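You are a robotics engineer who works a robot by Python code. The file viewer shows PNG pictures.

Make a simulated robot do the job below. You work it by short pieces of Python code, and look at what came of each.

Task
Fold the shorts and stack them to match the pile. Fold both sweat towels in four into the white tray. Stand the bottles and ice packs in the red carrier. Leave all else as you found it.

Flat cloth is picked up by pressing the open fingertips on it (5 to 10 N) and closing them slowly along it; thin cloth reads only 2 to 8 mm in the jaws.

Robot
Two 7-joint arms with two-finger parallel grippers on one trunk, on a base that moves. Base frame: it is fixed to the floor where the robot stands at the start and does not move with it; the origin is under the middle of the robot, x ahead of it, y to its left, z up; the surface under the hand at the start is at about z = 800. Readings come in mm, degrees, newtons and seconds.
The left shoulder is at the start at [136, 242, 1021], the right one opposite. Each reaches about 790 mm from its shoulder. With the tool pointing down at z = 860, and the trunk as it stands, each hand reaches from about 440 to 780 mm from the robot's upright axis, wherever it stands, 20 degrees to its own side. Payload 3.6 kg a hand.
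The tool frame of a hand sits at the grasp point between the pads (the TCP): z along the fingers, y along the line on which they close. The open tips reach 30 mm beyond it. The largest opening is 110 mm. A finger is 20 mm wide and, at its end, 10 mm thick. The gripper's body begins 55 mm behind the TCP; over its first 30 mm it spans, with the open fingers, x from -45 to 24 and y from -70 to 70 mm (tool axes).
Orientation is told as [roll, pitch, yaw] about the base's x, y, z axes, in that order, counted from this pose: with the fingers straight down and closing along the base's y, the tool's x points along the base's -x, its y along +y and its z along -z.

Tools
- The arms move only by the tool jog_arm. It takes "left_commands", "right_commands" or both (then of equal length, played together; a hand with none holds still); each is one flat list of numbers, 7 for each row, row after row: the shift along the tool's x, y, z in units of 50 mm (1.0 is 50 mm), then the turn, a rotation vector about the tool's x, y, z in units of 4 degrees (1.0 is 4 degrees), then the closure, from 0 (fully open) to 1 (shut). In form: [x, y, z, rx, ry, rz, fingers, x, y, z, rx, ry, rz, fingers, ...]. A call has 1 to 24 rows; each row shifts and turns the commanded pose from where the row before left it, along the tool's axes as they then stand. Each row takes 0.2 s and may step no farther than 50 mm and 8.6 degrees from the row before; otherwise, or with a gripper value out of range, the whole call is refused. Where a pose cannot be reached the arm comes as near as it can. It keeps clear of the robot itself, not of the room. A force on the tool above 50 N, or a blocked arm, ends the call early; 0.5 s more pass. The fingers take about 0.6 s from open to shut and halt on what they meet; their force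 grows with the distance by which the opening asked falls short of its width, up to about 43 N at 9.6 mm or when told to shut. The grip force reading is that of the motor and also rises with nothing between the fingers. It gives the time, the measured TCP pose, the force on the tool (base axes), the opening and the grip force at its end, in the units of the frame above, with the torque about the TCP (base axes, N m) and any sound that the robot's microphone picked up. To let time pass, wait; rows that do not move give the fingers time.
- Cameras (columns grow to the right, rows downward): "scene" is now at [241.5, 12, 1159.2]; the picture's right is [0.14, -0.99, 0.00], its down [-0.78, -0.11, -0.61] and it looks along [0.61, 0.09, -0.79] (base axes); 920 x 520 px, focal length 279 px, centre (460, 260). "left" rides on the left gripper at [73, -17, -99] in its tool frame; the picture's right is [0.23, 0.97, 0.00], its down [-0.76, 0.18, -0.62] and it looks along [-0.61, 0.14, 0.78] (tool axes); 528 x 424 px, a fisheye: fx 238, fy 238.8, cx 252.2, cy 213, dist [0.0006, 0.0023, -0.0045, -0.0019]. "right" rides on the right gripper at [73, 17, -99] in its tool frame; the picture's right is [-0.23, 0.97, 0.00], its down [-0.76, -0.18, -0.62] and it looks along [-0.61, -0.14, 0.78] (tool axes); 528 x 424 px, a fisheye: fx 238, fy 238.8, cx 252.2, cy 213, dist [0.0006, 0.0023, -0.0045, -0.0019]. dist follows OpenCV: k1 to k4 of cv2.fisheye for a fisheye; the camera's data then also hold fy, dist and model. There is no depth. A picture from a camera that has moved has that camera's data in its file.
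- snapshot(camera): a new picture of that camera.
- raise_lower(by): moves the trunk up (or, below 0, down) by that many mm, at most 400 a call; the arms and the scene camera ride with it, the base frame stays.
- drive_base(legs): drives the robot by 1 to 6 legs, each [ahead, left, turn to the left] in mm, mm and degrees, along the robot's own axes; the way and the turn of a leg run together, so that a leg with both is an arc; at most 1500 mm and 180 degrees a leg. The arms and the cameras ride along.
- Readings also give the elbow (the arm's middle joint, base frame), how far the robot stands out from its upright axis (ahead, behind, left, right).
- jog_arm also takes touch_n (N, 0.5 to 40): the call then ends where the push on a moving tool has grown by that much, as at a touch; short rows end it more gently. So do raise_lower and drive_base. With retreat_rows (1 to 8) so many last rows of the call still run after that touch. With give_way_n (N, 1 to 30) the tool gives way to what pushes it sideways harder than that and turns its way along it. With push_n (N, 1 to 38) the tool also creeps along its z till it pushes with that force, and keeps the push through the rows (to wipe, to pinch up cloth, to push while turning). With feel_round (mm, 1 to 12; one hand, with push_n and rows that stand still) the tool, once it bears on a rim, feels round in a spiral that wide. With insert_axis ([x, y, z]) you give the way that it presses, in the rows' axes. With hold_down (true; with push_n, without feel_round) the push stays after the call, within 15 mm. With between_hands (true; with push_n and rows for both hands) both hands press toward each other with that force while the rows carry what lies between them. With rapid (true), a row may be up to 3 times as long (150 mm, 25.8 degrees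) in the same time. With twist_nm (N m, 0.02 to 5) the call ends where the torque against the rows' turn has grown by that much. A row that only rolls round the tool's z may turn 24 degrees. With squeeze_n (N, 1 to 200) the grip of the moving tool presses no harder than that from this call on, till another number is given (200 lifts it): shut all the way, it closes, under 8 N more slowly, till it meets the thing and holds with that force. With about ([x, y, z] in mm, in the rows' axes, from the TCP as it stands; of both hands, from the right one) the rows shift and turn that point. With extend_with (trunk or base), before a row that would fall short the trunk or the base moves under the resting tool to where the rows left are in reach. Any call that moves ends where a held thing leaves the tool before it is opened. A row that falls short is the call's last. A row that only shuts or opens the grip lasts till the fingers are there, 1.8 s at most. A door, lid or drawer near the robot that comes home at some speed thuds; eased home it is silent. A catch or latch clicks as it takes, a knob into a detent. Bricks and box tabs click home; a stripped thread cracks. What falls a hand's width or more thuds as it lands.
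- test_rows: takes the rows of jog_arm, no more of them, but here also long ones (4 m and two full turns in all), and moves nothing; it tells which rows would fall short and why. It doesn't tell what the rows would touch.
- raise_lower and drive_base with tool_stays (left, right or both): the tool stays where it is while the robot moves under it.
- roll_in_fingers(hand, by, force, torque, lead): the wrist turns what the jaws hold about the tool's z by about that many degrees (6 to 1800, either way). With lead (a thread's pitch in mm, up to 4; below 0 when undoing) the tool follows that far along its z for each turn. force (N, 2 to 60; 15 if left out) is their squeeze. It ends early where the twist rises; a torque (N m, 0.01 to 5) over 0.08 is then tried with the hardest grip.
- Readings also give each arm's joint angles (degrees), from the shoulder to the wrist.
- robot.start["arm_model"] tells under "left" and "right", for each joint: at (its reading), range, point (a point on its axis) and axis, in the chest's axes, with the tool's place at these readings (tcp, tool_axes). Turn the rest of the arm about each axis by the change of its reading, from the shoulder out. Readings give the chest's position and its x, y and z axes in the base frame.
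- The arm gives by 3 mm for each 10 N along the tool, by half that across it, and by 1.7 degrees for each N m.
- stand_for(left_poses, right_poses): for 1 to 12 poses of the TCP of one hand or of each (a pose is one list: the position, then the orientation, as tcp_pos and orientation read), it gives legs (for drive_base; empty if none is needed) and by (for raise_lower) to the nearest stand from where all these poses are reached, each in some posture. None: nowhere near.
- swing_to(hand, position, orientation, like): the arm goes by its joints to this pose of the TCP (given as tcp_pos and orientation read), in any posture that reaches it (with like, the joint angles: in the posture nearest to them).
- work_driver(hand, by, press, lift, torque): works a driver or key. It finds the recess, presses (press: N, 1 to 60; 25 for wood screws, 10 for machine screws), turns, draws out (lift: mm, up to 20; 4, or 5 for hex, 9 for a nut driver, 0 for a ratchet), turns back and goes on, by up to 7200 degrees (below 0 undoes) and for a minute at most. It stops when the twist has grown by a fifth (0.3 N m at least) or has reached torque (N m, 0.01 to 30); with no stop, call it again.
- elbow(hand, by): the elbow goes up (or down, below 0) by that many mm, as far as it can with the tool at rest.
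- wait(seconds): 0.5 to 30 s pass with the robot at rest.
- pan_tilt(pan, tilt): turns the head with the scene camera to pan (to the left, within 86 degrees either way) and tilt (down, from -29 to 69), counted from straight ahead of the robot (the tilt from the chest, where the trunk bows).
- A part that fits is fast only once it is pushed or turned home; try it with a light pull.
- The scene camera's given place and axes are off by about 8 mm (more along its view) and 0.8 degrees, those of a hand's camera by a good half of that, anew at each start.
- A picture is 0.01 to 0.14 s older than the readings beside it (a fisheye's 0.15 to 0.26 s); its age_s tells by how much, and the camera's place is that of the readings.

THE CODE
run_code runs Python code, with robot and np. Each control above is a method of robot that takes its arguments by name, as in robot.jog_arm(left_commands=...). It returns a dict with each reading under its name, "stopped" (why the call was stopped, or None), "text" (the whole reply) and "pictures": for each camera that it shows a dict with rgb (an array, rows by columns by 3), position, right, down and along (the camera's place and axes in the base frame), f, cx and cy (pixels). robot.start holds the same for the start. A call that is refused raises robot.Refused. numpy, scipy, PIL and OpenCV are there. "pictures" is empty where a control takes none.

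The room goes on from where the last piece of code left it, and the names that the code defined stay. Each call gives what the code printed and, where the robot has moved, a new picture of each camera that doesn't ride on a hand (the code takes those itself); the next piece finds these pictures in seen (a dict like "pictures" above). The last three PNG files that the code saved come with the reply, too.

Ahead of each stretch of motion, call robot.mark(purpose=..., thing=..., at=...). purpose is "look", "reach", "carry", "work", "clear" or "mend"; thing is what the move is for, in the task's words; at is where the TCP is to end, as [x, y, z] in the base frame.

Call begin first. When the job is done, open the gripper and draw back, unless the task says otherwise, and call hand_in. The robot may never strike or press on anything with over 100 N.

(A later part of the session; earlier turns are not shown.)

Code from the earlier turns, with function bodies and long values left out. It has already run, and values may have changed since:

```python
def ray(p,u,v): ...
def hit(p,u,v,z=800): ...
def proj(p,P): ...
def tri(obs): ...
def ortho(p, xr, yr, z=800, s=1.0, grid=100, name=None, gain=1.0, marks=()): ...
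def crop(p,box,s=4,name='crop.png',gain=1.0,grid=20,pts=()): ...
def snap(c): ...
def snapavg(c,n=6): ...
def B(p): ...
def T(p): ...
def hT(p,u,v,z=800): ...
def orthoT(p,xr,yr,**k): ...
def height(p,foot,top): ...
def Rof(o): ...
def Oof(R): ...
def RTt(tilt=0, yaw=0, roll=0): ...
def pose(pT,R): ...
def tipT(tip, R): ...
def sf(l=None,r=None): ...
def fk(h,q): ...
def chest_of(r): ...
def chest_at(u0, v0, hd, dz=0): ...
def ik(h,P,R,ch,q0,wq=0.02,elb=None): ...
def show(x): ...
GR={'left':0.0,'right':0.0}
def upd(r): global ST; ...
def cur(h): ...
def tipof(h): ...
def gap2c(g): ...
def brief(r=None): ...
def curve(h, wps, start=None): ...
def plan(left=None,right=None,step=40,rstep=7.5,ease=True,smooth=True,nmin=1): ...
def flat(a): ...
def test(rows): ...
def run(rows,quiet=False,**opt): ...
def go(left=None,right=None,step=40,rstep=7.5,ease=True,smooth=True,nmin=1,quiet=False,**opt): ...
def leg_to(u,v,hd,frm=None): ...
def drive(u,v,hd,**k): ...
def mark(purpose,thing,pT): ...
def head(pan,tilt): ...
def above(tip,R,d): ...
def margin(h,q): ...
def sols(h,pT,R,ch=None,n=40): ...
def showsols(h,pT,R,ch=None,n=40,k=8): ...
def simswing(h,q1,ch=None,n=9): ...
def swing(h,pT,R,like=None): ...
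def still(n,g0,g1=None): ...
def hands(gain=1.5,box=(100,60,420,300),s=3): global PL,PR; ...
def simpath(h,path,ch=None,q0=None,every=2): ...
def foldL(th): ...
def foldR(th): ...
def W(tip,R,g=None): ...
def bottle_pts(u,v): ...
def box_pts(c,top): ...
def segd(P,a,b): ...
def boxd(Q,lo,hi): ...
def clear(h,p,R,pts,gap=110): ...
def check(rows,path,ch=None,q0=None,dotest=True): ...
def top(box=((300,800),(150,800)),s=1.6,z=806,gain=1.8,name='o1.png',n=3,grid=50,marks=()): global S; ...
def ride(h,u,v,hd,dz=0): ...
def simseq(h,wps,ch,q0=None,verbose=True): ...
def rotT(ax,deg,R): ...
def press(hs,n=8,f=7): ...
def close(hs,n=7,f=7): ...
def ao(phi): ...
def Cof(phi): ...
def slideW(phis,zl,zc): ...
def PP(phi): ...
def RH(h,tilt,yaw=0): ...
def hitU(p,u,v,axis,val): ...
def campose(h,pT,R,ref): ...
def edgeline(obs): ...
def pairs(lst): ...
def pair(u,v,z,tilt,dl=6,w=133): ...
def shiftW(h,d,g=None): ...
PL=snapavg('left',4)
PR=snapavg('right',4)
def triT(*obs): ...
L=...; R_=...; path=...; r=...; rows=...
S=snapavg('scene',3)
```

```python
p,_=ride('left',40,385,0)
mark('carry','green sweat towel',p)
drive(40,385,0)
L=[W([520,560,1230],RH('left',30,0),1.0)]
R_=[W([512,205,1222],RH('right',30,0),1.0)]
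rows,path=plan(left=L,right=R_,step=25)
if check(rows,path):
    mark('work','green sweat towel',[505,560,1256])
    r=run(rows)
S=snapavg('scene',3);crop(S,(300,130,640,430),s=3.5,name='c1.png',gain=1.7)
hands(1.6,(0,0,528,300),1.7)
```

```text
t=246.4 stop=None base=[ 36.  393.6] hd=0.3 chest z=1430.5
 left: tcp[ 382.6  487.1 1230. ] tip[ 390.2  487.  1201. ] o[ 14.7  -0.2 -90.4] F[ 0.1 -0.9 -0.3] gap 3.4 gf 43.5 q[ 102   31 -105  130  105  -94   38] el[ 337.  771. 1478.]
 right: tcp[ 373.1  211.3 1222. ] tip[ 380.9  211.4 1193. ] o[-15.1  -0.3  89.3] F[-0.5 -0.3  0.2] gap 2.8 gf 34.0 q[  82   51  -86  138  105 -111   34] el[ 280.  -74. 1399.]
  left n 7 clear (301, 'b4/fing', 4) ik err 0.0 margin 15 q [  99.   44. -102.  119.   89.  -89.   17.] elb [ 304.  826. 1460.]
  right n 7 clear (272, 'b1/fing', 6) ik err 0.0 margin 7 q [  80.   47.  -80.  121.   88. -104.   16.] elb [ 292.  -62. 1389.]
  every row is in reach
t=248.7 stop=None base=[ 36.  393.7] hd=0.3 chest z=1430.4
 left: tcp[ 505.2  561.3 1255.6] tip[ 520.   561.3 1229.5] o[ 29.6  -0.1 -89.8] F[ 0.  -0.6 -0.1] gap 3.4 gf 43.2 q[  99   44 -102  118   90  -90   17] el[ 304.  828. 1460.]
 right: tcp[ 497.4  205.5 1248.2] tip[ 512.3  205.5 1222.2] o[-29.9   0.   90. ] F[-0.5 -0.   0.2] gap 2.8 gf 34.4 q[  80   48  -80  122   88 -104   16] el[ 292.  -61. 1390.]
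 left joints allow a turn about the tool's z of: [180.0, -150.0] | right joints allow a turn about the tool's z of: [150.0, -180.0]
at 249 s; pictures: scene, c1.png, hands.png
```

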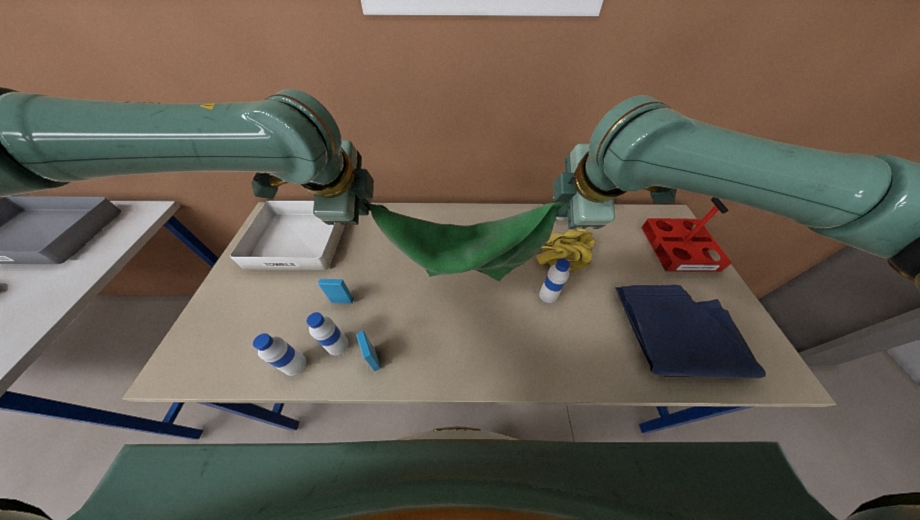

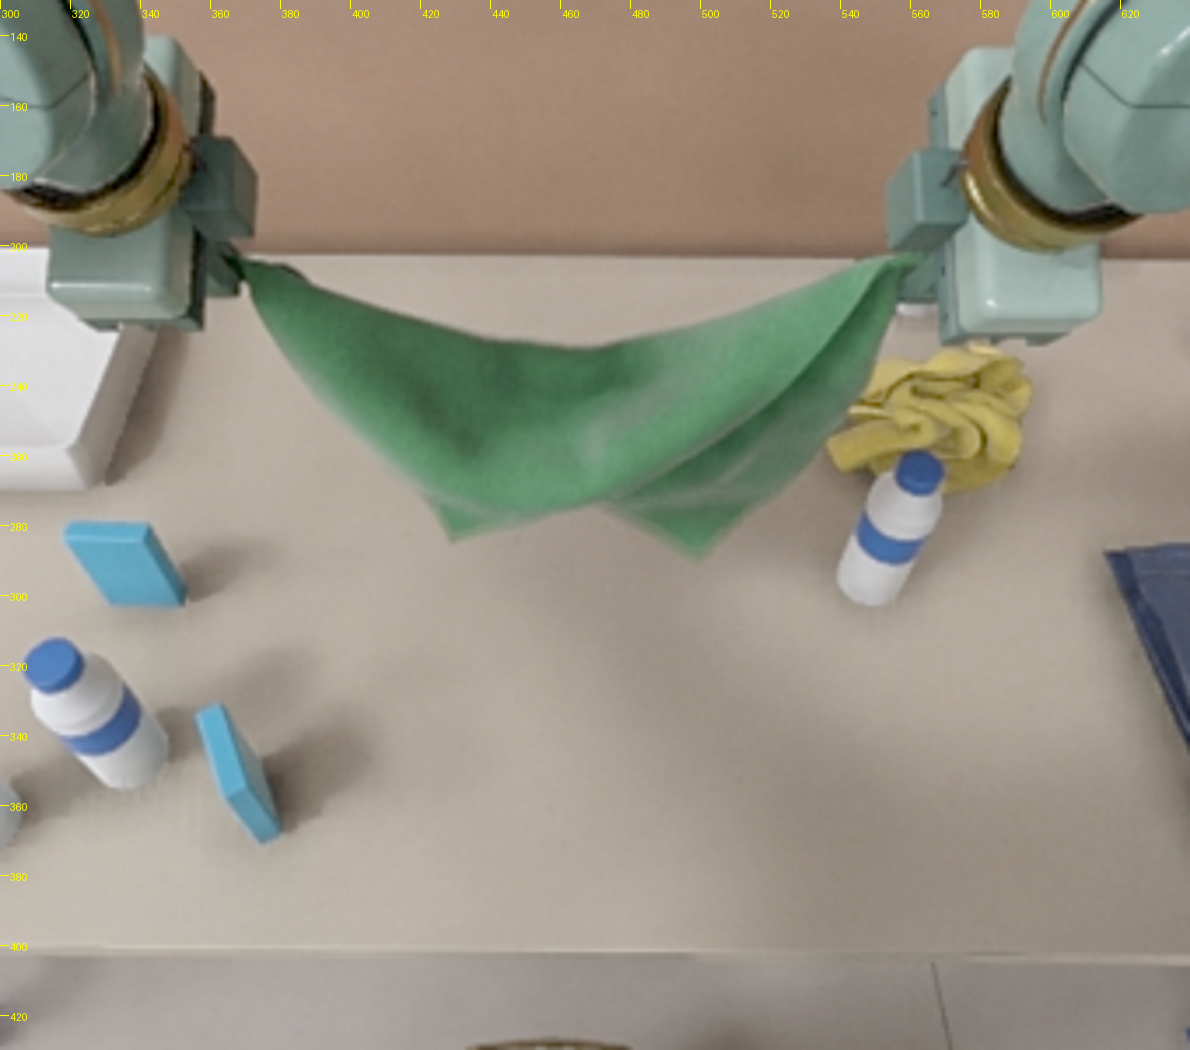

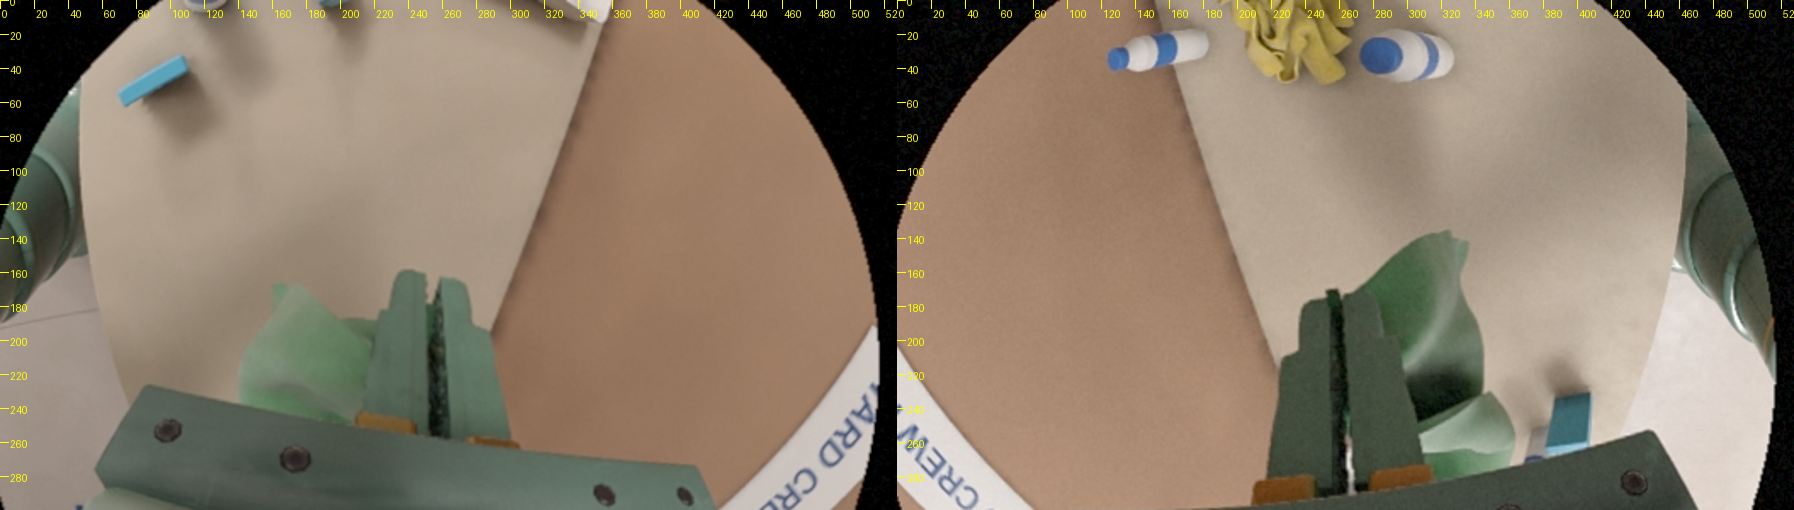

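```python
C1=triT((S,428.5,284.5),(PL,160,167));C2=triT((S,499,290),(PR,335,141));triT((S,499,290),(PR,325,136))
tl=tipof('left');tr=tipof('right')
for c in (C1,C2): print(np.linalg.norm(c-tl),np.linalg.norm(c-tr))
crop(PL,(120,140,280,270),s=6,name='c1.png',gain=1.6);crop(PR,(230,110,390,290),s=6,name='c2.png',gain=1.8)
```

```text
[ 497.   461.9 1026.4] [array([ 1.6, -2.8]), array([-4.2, -2.8])]
[520.  293.8 961.1] [array([-0.9, -1.6]), array([ 2.2, -1.5])]
[538.6 291.9 939.5] [array([-1.6, -3.2]), array([ 4.4, -2.8])]
227.29695917016002 322.892780795649
379.0121119908242 275.75403927792826
at 249 s; pictures: c1.png, c2.png
```

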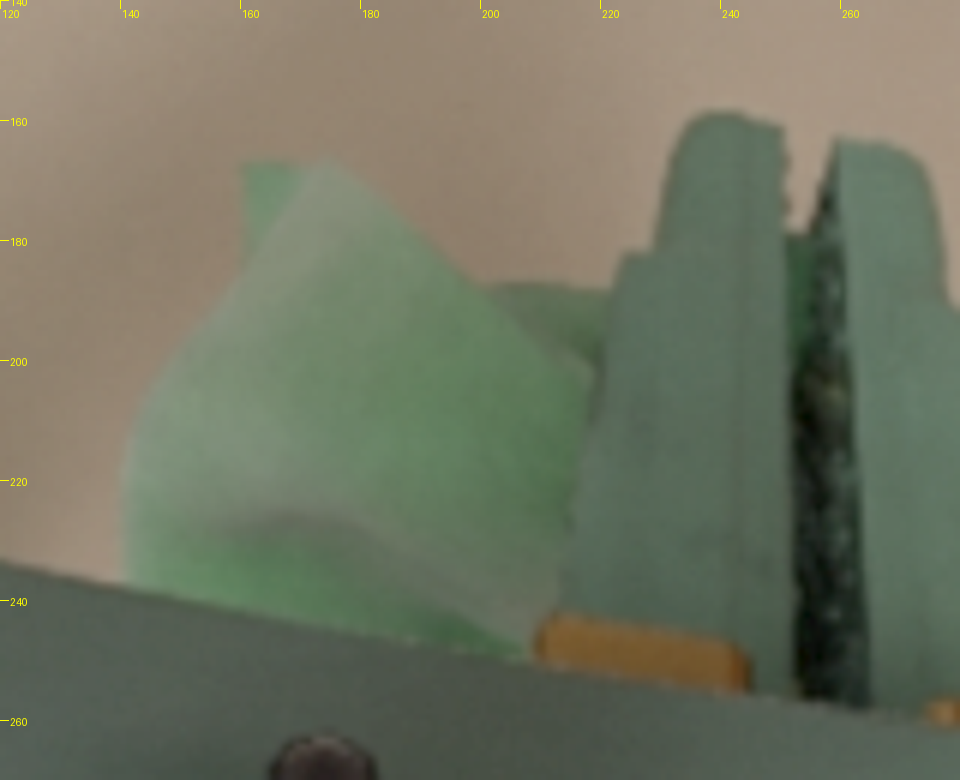

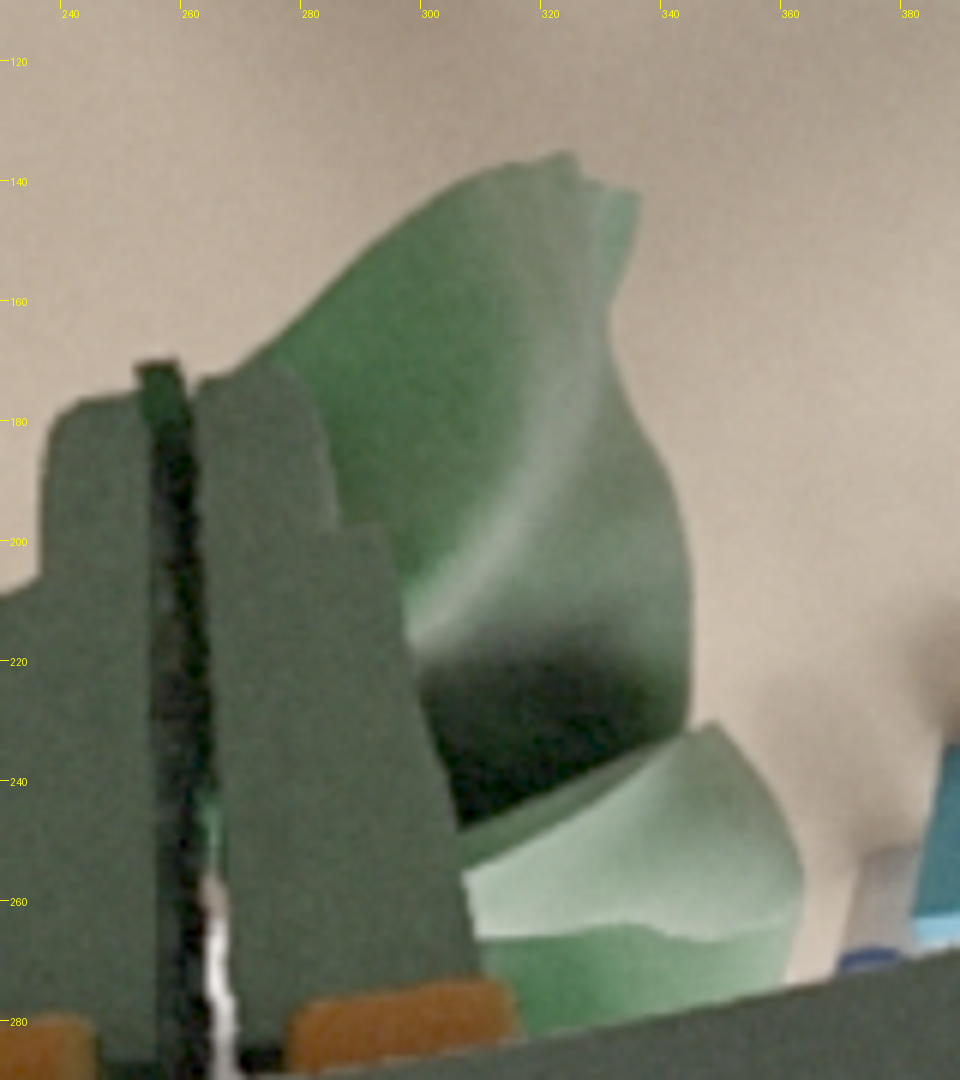

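```python
L=[W([478,615,1225],RH('left',18,0),1.0)]
R_=[W([470,215,1218],RH('right',18,0),1.0)]
rows,path=plan(left=L,right=R_,step=25)
if check(rows,path):
    mark('work','green sweat towel',[470,615,1054])
    r=run(rows)
    if abs(r['left_wrist_force'][1])<5:
        r=upd(robot.raise_lower(by=-190));brief()
S=snapavg('scene',3);crop(S,(280,130,640,430),s=3.3,name='c1.png',gain=1.7)
hands(1.6,(0,0,528,300),1.7)
```

```text
left n 4 clear (271, 'b4/fing', 3) ik err 0.0 margin 24 q [ 101.   53. -102.  120.  104.  -92.    6.] elb [ 267.  865. 1463.]
  right n 4 clear (275, 'b1/fing', 0) ik err 0.0 margin 23 q [  84.   46.  -82.  121.  105. -109.   19.] elb [ 299.  -55. 1405.]
  every row is in reach
t=252.2 stop=None base=[ 36.  393.6] hd=0.3 chest z=1430.4
 left: tcp[ 469.   614.5 1253.2] tip[ 478.5  614.5 1224.8] o[ 18.5   0.  -90.3] F[ 0.3 -0.7  0. ] gap 3.4 gf 42.8 q[ 101   53 -102  121  104  -92    6] el[ 267.  866. 1462.]
 right: tcp[ 460.1  215.3 1245.9] tip[ 469.4  215.3 1217.4] o[-18.    0.1  90.1] F[-0.1 -0.   0.1] gap 2.8 gf 34.1 q[  84   46  -82  122  105 -110   20] el[ 299.  -54. 1405.]
 left joints allow a turn about the tool's z of: [180.0, -170.0] | right joints allow a turn about the tool's z of: [150.0, -200.0]
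t=255.2 stop=None base=[ 36.1 393.7] hd=0.3 chest z=1239.9
 left: tcp[ 468.1  614.5 1064.5] tip[ 477.6  614.4 1036. ] o[ 18.4  -0.1 -90.3] F[ 0.  -1.  -0.2] gap 3.4 gf 43.2 q[  97   57  -90  128  105 -102   13] el[ 286.  878. 1242.]
 right: tcp[ 459.8  215.6 1057. ] tip[ 469.1  215.6 1028.5] o[-18.1   0.1  90.1] F[-0.5  0.2 -0.1] gap 2.8 gf 33.9 q[  96   48  -90  128  106 -106   24] el[ 324.  -63. 1237.]
at 256 s; pictures: scene, c1.png, hands.png
```

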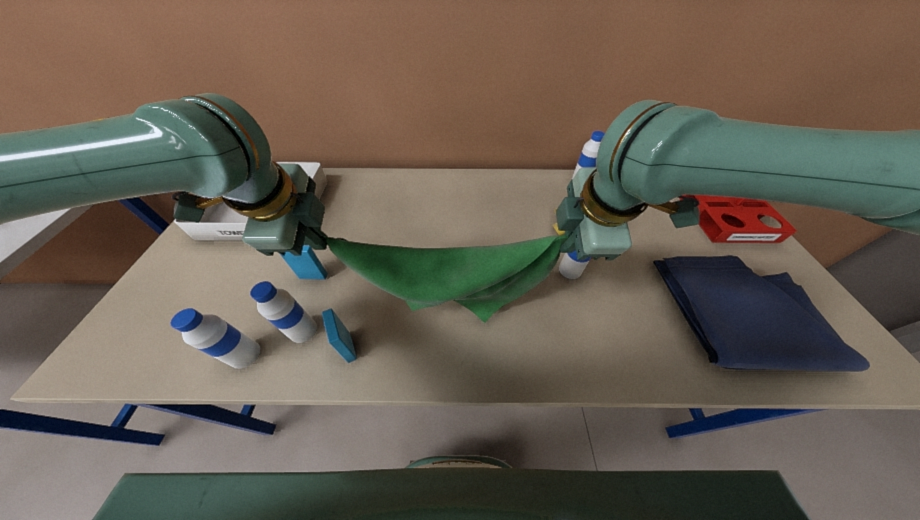

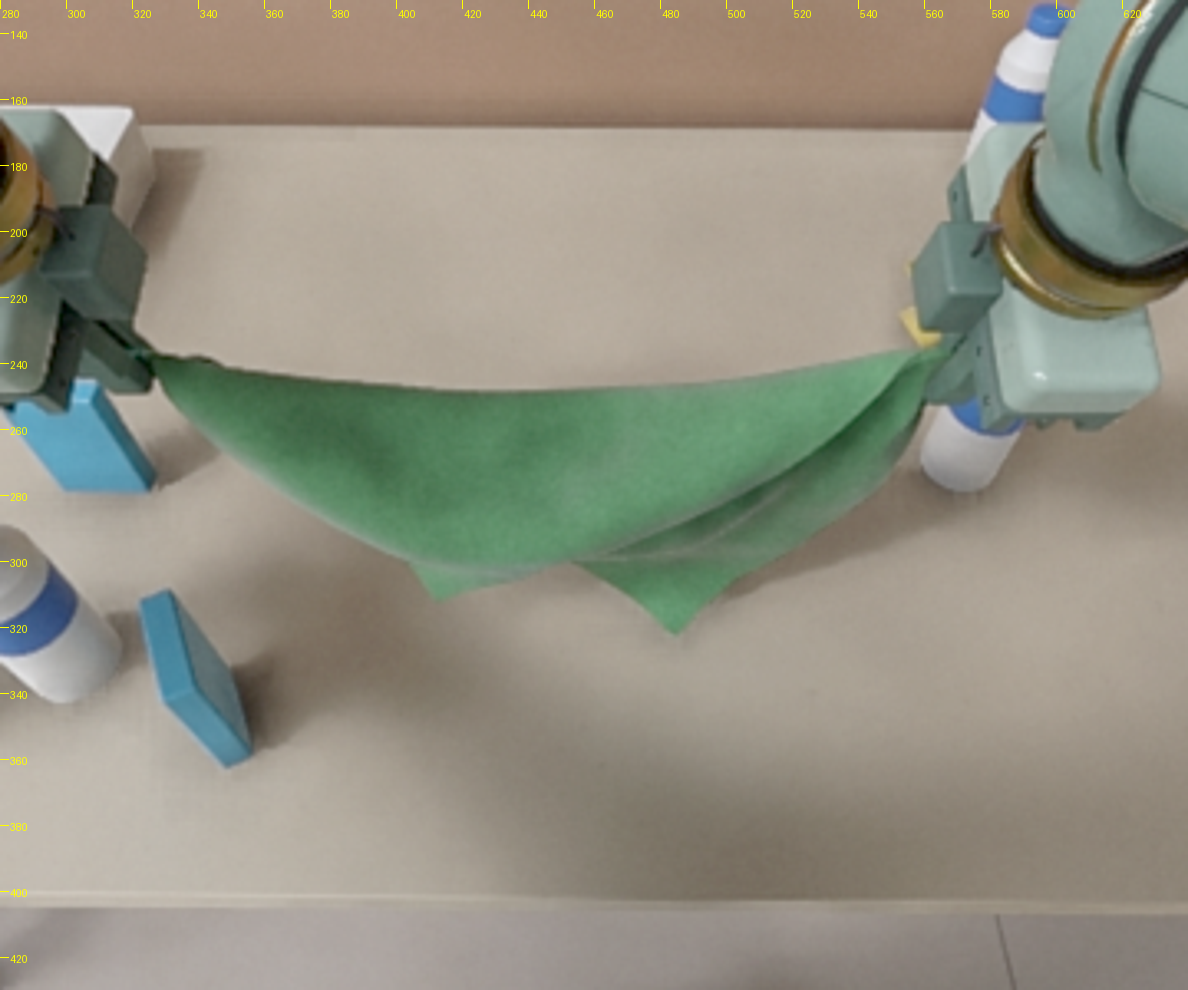

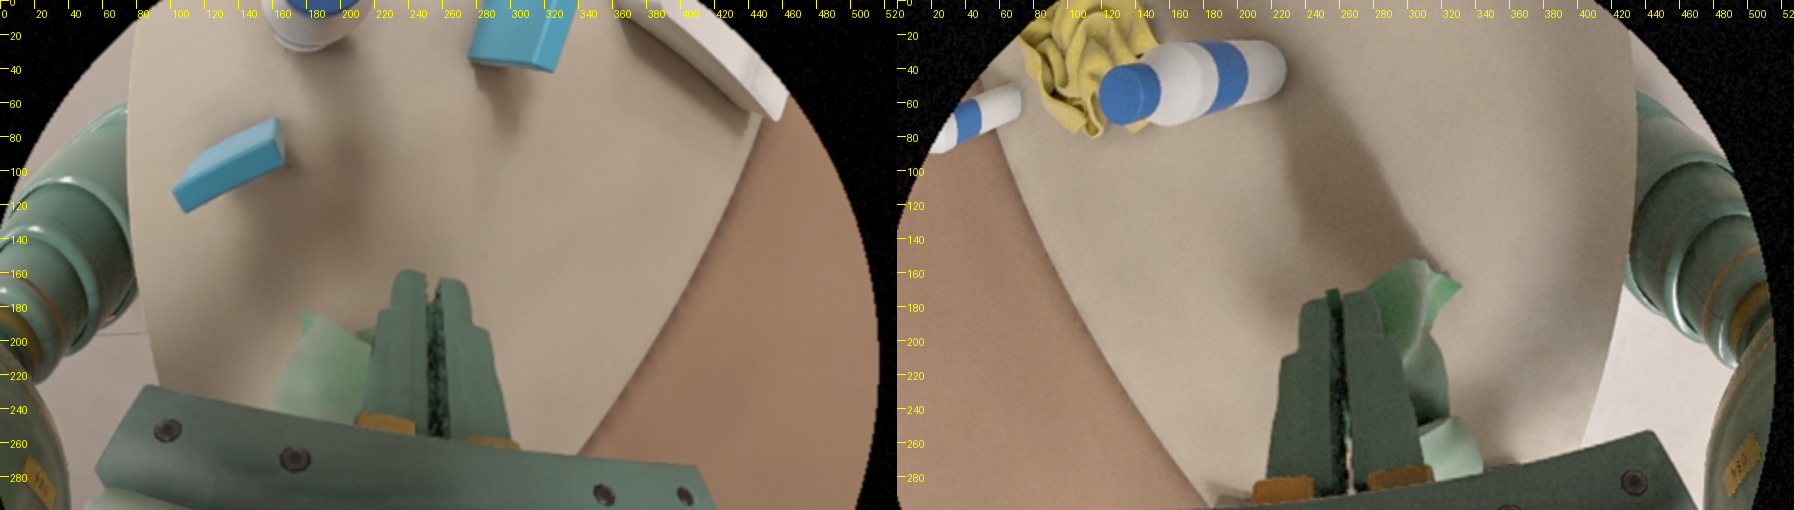

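```python
L=[W([560,618,985],RH('left',22,0),1.0),W([650,612,910],RH('left',27,0),1.0),W([715,605,835],RH('left',30,0),1.0)]
R_=[W([552,214,995],RH('right',22,0),1.0),W([642,214,945],RH('right',27,0),1.0),W([707,218,905],RH('right',32,0),1.0)]
rows,path=plan(left=L,right=R_,step=28)
if check(rows,path):
    mark('work','green sweat towel',[700,605,861])
    r=run(rows)
    top(((400,850),(150,700)),s=2.0,z=805,gain=1.6)
```

```text
left n 13 clear (40, 'iB/cam', 11) ik err 0.0 margin 18 q [ 73.  24. -89.  56.  70. -56. -29.] elb [ 365.  734. 1123.]
  right n 13 clear (15, 'b1/cam', 12) ik err 0.0 margin 18 q [ 78.  27. -86.  71.  69. -70. -16.] elb [ 372.   37. 1147.]
  every row is in reach
t=259.1 stop=None base=[ 36.  393.7] hd=0.3 chest z=1239.9
 left: tcp[700.2 606.2 859.6] tip[715.2 606.4 833.6] o[ 29.8   0.3 -89.9] F[-0.  -0.7  0.2] gap 3.4 gf 42.5 q[ 72  24 -87  56  68 -58 -30] el[ 364.  734. 1119.]
 right: tcp[691.6 217.9 929.7] tip[707.5 218.  904.2] o[-31.9  -0.1  90.1] F[-0.3 -0.3  0.3] gap 2.8 gf 34.0 q[ 76  27 -84  71  68 -71 -17] el[ 370.   36. 1143.]
 left joints allow a turn about the tool's z of: [140.0, -260.0] | right joints allow a turn about the tool's z of: [250.0, -160.0]
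at 259 s; pictures: scene, o1.png
```

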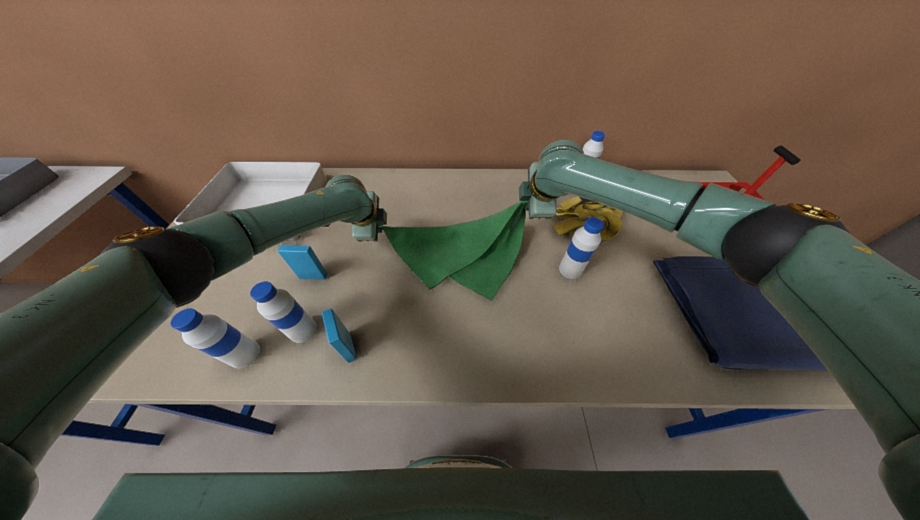

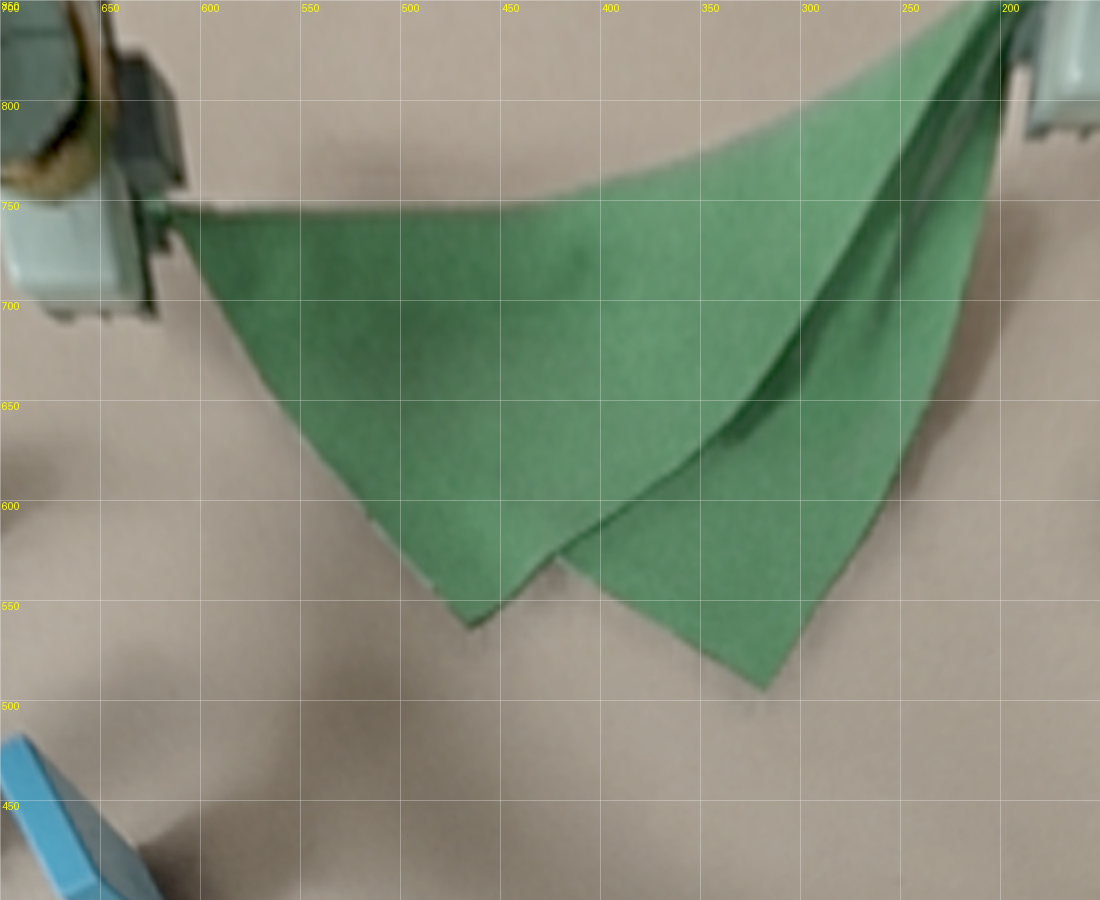

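```python
def cornerpose(C,along,inset=11,depth=27,gap=40,side=1):
    # C corner (u,v); along = unit direction of carried hem; side=+1 if the cloth lies to the left of 'along'
    a=np.array(along,float);a/=np.linalg.norm(a);n=side*np.array([-a[1],a[0]])
    return np.array(C[:2])+a*inset+n*(depth-gap/2),n
c,n=cornerpose([536,465],[0.67,-0.74]);print(c,n)
mark('clear','green sweat towel',[700,622,880])
G=gap2c(40)
go(left=[W([715,607,830],RH('left',30,0),gap2c(24))],nmin=3,quiet=True)
L=[W([712,628,850],RH('left',28,0),gap2c(30)),W([650,590,890],RH('left',16,18),G),W([c[0],c[1],865],RH('left',0,42),G)]
rows,path=plan(left=L,step=36)
if check(rows,path):
    mark('reach','green sweat towel',[c[0],c[1],895])
    r=run(rows)
    PL=snapavg('left',3);orthoT(PL,(460,640),(380,560),s=5,z=805,gain=1.6,name='o1.png',grid=20)
```

```text
[548.6 461.5] [0.7 0.7]
  left n 10 clear (43, 'iB/cam', 0) ik err 0.0 margin 39 q [ 79.  16. -92.  75. 104. -95.  41.] elb [ 385.  693. 1146.]
  every row is in reach
t=262.5 stop=None base=[ 36.  393.7] hd=0.3 chest z=1240.3
 left: tcp[547.6 461.8 894.5] tip[547.7 461.8 864.5] o[  0.1   0.  -48.2] F[ 0.2  0.1 -0.1] gap 38.4 gf 0.1 q[ 78  16 -91  76 103 -96  41] el[ 384.  693. 1142.]
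 right: tcp[691.4 217.9 929.8] tip[707.3 218.  904.3] o[-31.9  -0.1  90.1] F[-0.3  0.1  0.3] gap 2.8 gf 34.2 q[ 76  26 -84  71  68 -71 -17] el[ 370.   36. 1143.]
 left joints allow a turn about the tool's z of: [210.0, -150.0]
at 262 s; pictures: scene, o1.png
```

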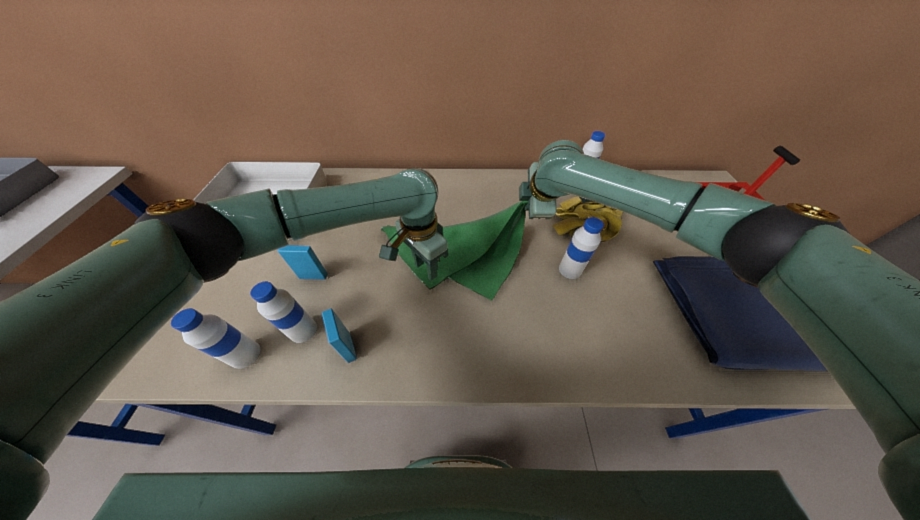

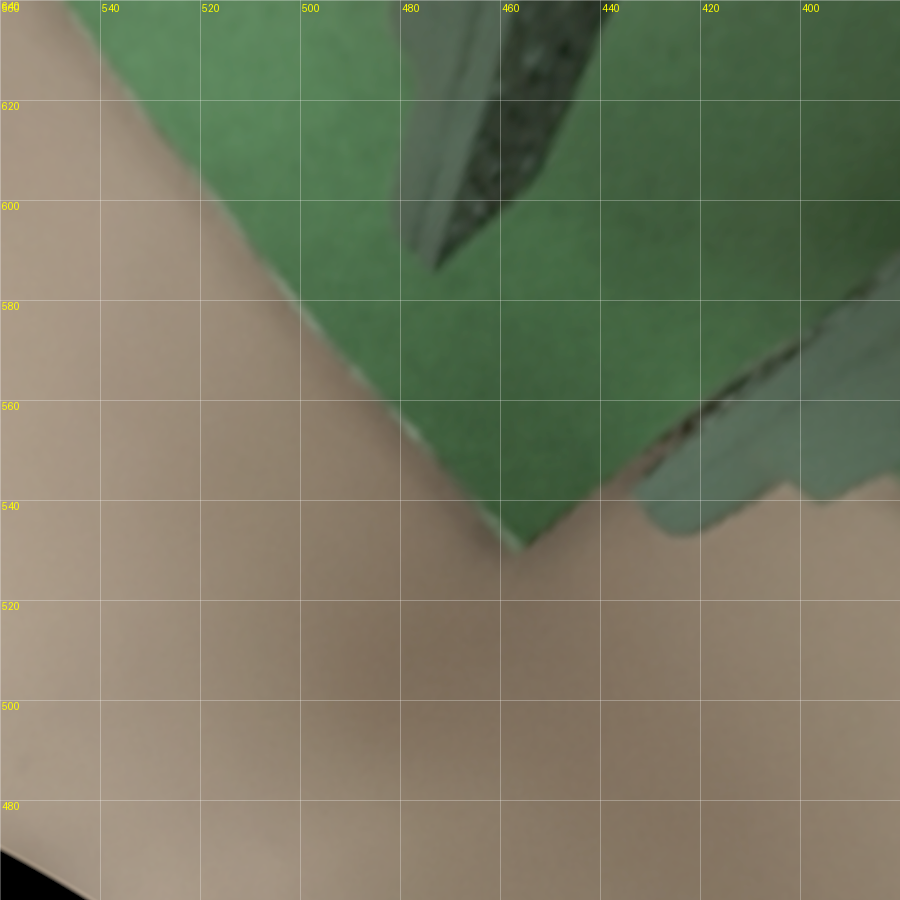

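```python
c,n=cornerpose([530,457],[0.62,-0.78],inset=12,depth=27,gap=38.4)
mark('reach','green sweat towel',[c[0],c[1],833])
go(left=[W([c[0],c[1],806],RH('left',0,38.5),GR['left'])],step=22,quiet=True)
r=press(['left'],n=4,f=6)
def closeshift(h,d,n=7,f=6):
    p,R=cur(h);a=still(n,GR[h],1.0);a[:,:3]=(R.T@B(np.array([d[0],d[1],0.])))/50/n
    return np.vstack([a,still(1,1.0)])
PL=snapavg('left',2);crop(PL,(150,90,370,250),s=4,name='c1.png',gain=1.6)
r=run({'left':closeshift('left',n*15)},push_n=6)
PL=snapavg('left',2);crop(PL,(150,90,370,250),s=4,name='c2.png',gain=1.6)
```

```text
t=264.7 stop=None base=[ 36.  393.7] hd=0.3 chest z=1240.4
 left: tcp[543.9 452.5 836.5] tip[544.1 452.5 806.5] o[  0.4  -0.3 -51.2] F[-0.1  0.5  6.3] gap 38.4 gf 0.1 q[ 72  13 -91  68  96 -90  34] el[ 374.  674. 1109.]
 right: tcp[691.  217.6 930.4] tip[706.8 217.7 904.9] o[-31.9  -0.1  90.1] F[-0.2  0.   0.5] gap 2.8 gf 34.6 q[ 76  26 -84  71  68 -71 -17] el[ 370.   36. 1143.]
 left joints allow a turn about the tool's z of: [200.0, -140.0]
t=266.5 stop=None base=[ 36.  393.7] hd=0.3 chest z=1240.4
 left: tcp[555.3 460.  836.9] tip[555.4 459.8 806.9] o[ -0.1  -0.4 -51.3] F[-1.4 -1.1  6.2] gap 3.4 gf 42.6 q[ 71  12 -90  65  96 -89  30] el[ 375.  673. 1110.]
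 right: tcp[690.8 217.5 930.6] tip[706.7 217.6 905.1] o[-31.9  -0.1  90.1] F[-0.5  0.2  0.4] gap 2.8 gf 34.2 q[ 76  27 -84  71  68 -71 -17] el[ 370.   36. 1143.]
 left joints allow a turn about the tool's z of: [200.0, -140.0]
at 267 s; pictures: scene, c1.png, c2.png
```

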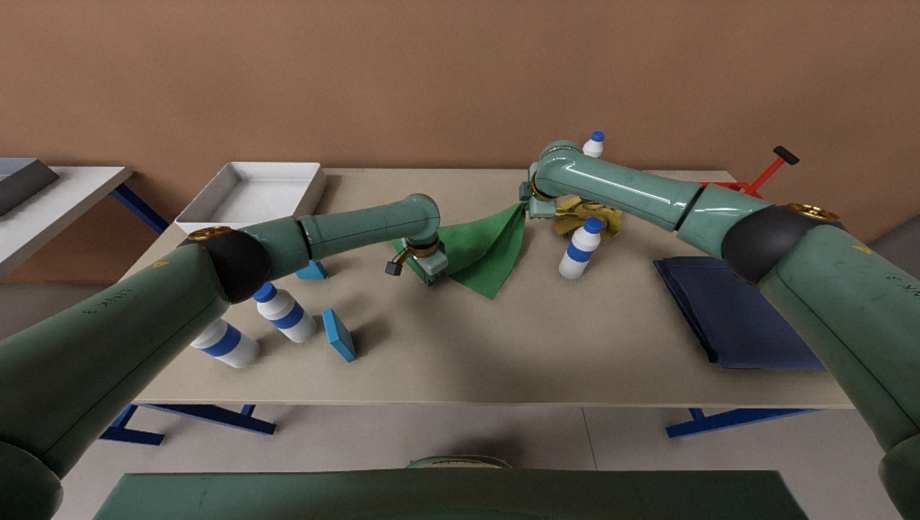

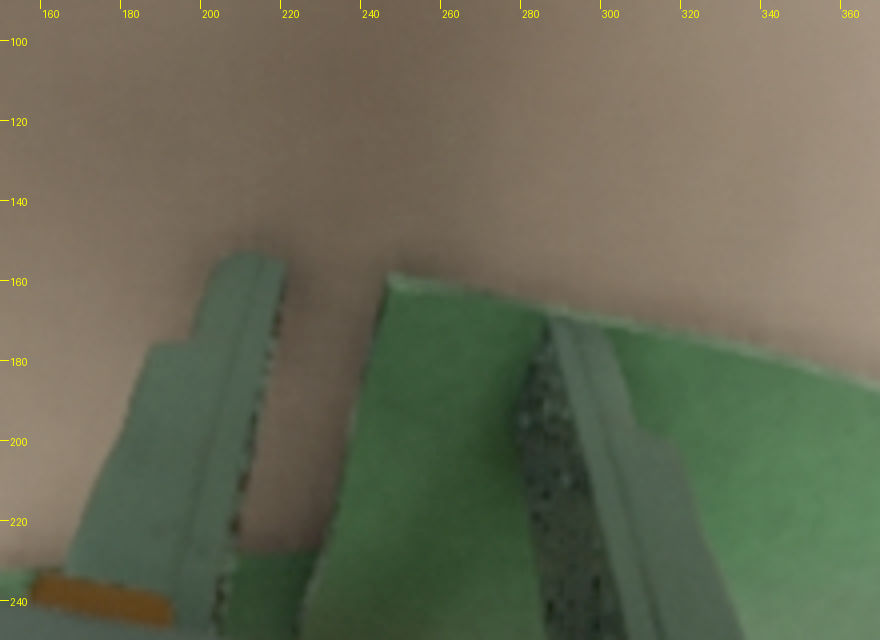

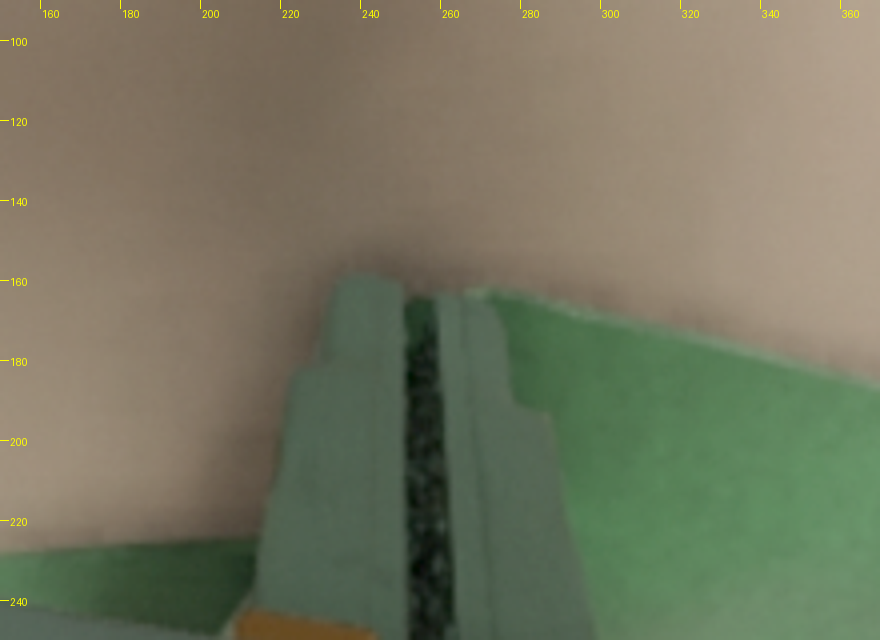

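```python
L=[W([565,475,900],RH('left',4,30),1.0),W([600,535,1090],RH('left',15,0),1.0)]
R_=[W([690,224,960],RH('right',28,0),1.0),W([592,228,1083],RH('right',15,0),1.0)]
rows,path=plan(left=L,right=R_,step=34)
d=np.linalg.norm((path['left'][0]+30*np.array([T(R[:,2]) for R in path['left'][1]]))-(path['right'][0]+30*np.array([T(R[:,2]) for R in path['right'][1]])),axis=1);print(d.round())
if check(rows,path):
    mark('work','green sweat towel',[592,535,1119])
    r=run(rows)
    S=snapavg('scene',3);crop(S,(330,130,620,330),s=4,name='c1.png',gain=1.7)
    hands(1.6,(100,60,420,300),2.5)
```

```text
[299. 293. 288. 285. 283. 283. 285. 291. 301. 307.]
  left n 10 clear (109, 'iA/cam', 0) ik err 0.0 margin 36 q [  97.   30.  -80.   90.  115. -113.    5.] elb [ 375.  765. 1250.]
  right n 10 clear (25, 'b1/cam', 0) ik err 0.0 margin 49 q [ 100.   35.  -85.   94.  115. -108.    4.] elb [ 366.   -4. 1259.]
  every row is in reach
t=269.0 stop=None base=[ 36.  393.7] hd=0.3 chest z=1241.4
 left: tcp[ 593.1  535.9 1117.4] tip[ 600.8  536.  1088.4] o[ 15.    0.3 -90.3] F[ 0.2 -1.  -0.2] gap 2.5 gf 41.4 q[  97   30  -80   90  115 -114    5] el[ 375.  766. 1249.]
 right: tcp[ 585.1  228.9 1110.4] tip[ 593.   228.7 1081.5] o[-15.3   0.1  89.6] F[-0.4 -0.3  0.4] gap 2.8 gf 33.7 q[  99   35  -84   94  115 -109    5] el[ 367.   -4. 1257.]
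 left joints allow a turn about the tool's z of: [200.0, -200.0] | right joints allow a turn about the tool's z of: [190.0, -200.0]
at 269 s; pictures: scene, c1.png, hands.png
```

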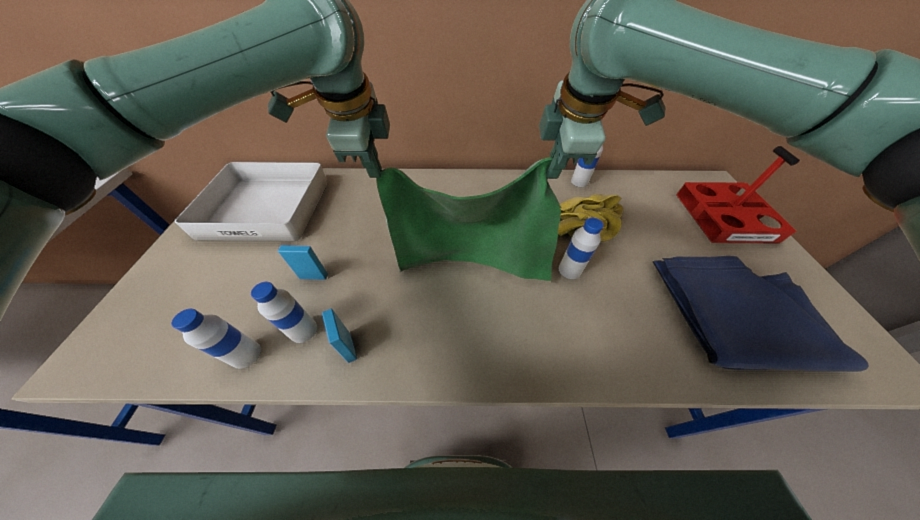

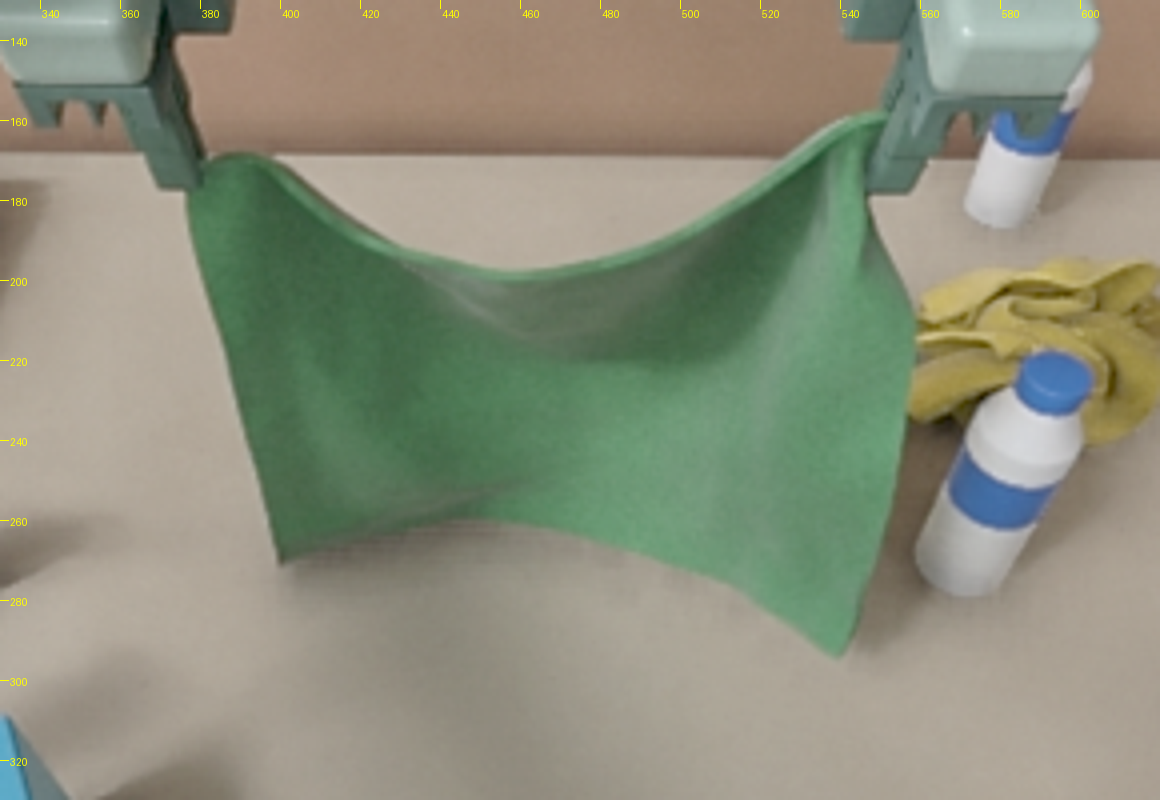

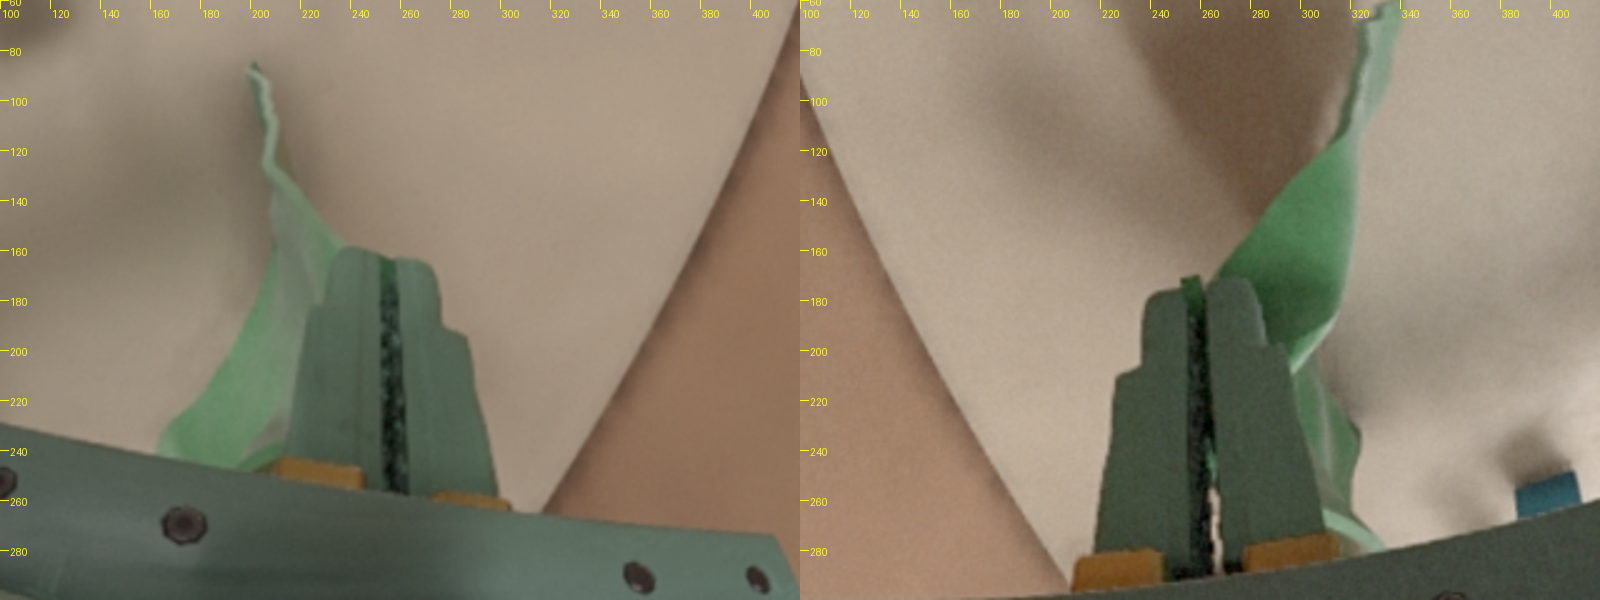

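```python
b1_=triT((S,399.5,271),(PL,201,86));b2_=triT((S,539,294),(PR,333,55));print(np.linalg.norm(b1_-b2_),np.linalg.norm(b1_-tipof('left')),np.linalg.norm(b2_-tipof('right')))
L=[W([600,572,1100],RH('left',8,0),1.0)]
R_=[W([592,230,1092],RH('right',8,0),1.0)]
mark('work','green sweat towel',[596,572,1130])
r=go(left=L,right=R_,step=10)
S=snapavg('scene',3);crop(S,(330,130,620,330),s=4,name='c1.png',gain=1.7)
hands(1.6,(100,30,420,300),2.5)
```

```text
[584.4 542.3 814.6] [array([ 0.5, -0.4]), array([-0.4, -0.8])]
[529.5 188.6 786.3] [array([3.6, 1.7]), array([-2.2,  5. ])]
359.01751930274446 274.39363088124514 304.58376564761363
t=271.5 stop=None base=[ 36.  393.7] hd=0.3 chest z=1241.4
 left: tcp[ 595.5  571.2 1129.3] tip[ 599.6  571.2 1099.6] o[  7.8  -0.1 -89.7] F[ 0.2 -1.3 -0.2] gap 2.5 gf 41.6 q[  99   32  -80   83  126 -119    1] el[ 371.  774. 1260.]
 right: tcp[ 586.8  229.4 1122.4] tip[ 591.   229.4 1092.7] o[-7.9 -0.1 90. ] F[-0.5  0.8  0.2] gap 2.8 gf 33.6 q[ 101   32  -85   86  126 -114    2] el[ 373.   12. 1269.]
 left joints allow a turn about the tool's z of: [200.0, -200.0] | right joints allow a turn about the tool's z of: [200.0, -200.0]
at 272 s; pictures: scene, c1.png, hands.png
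```

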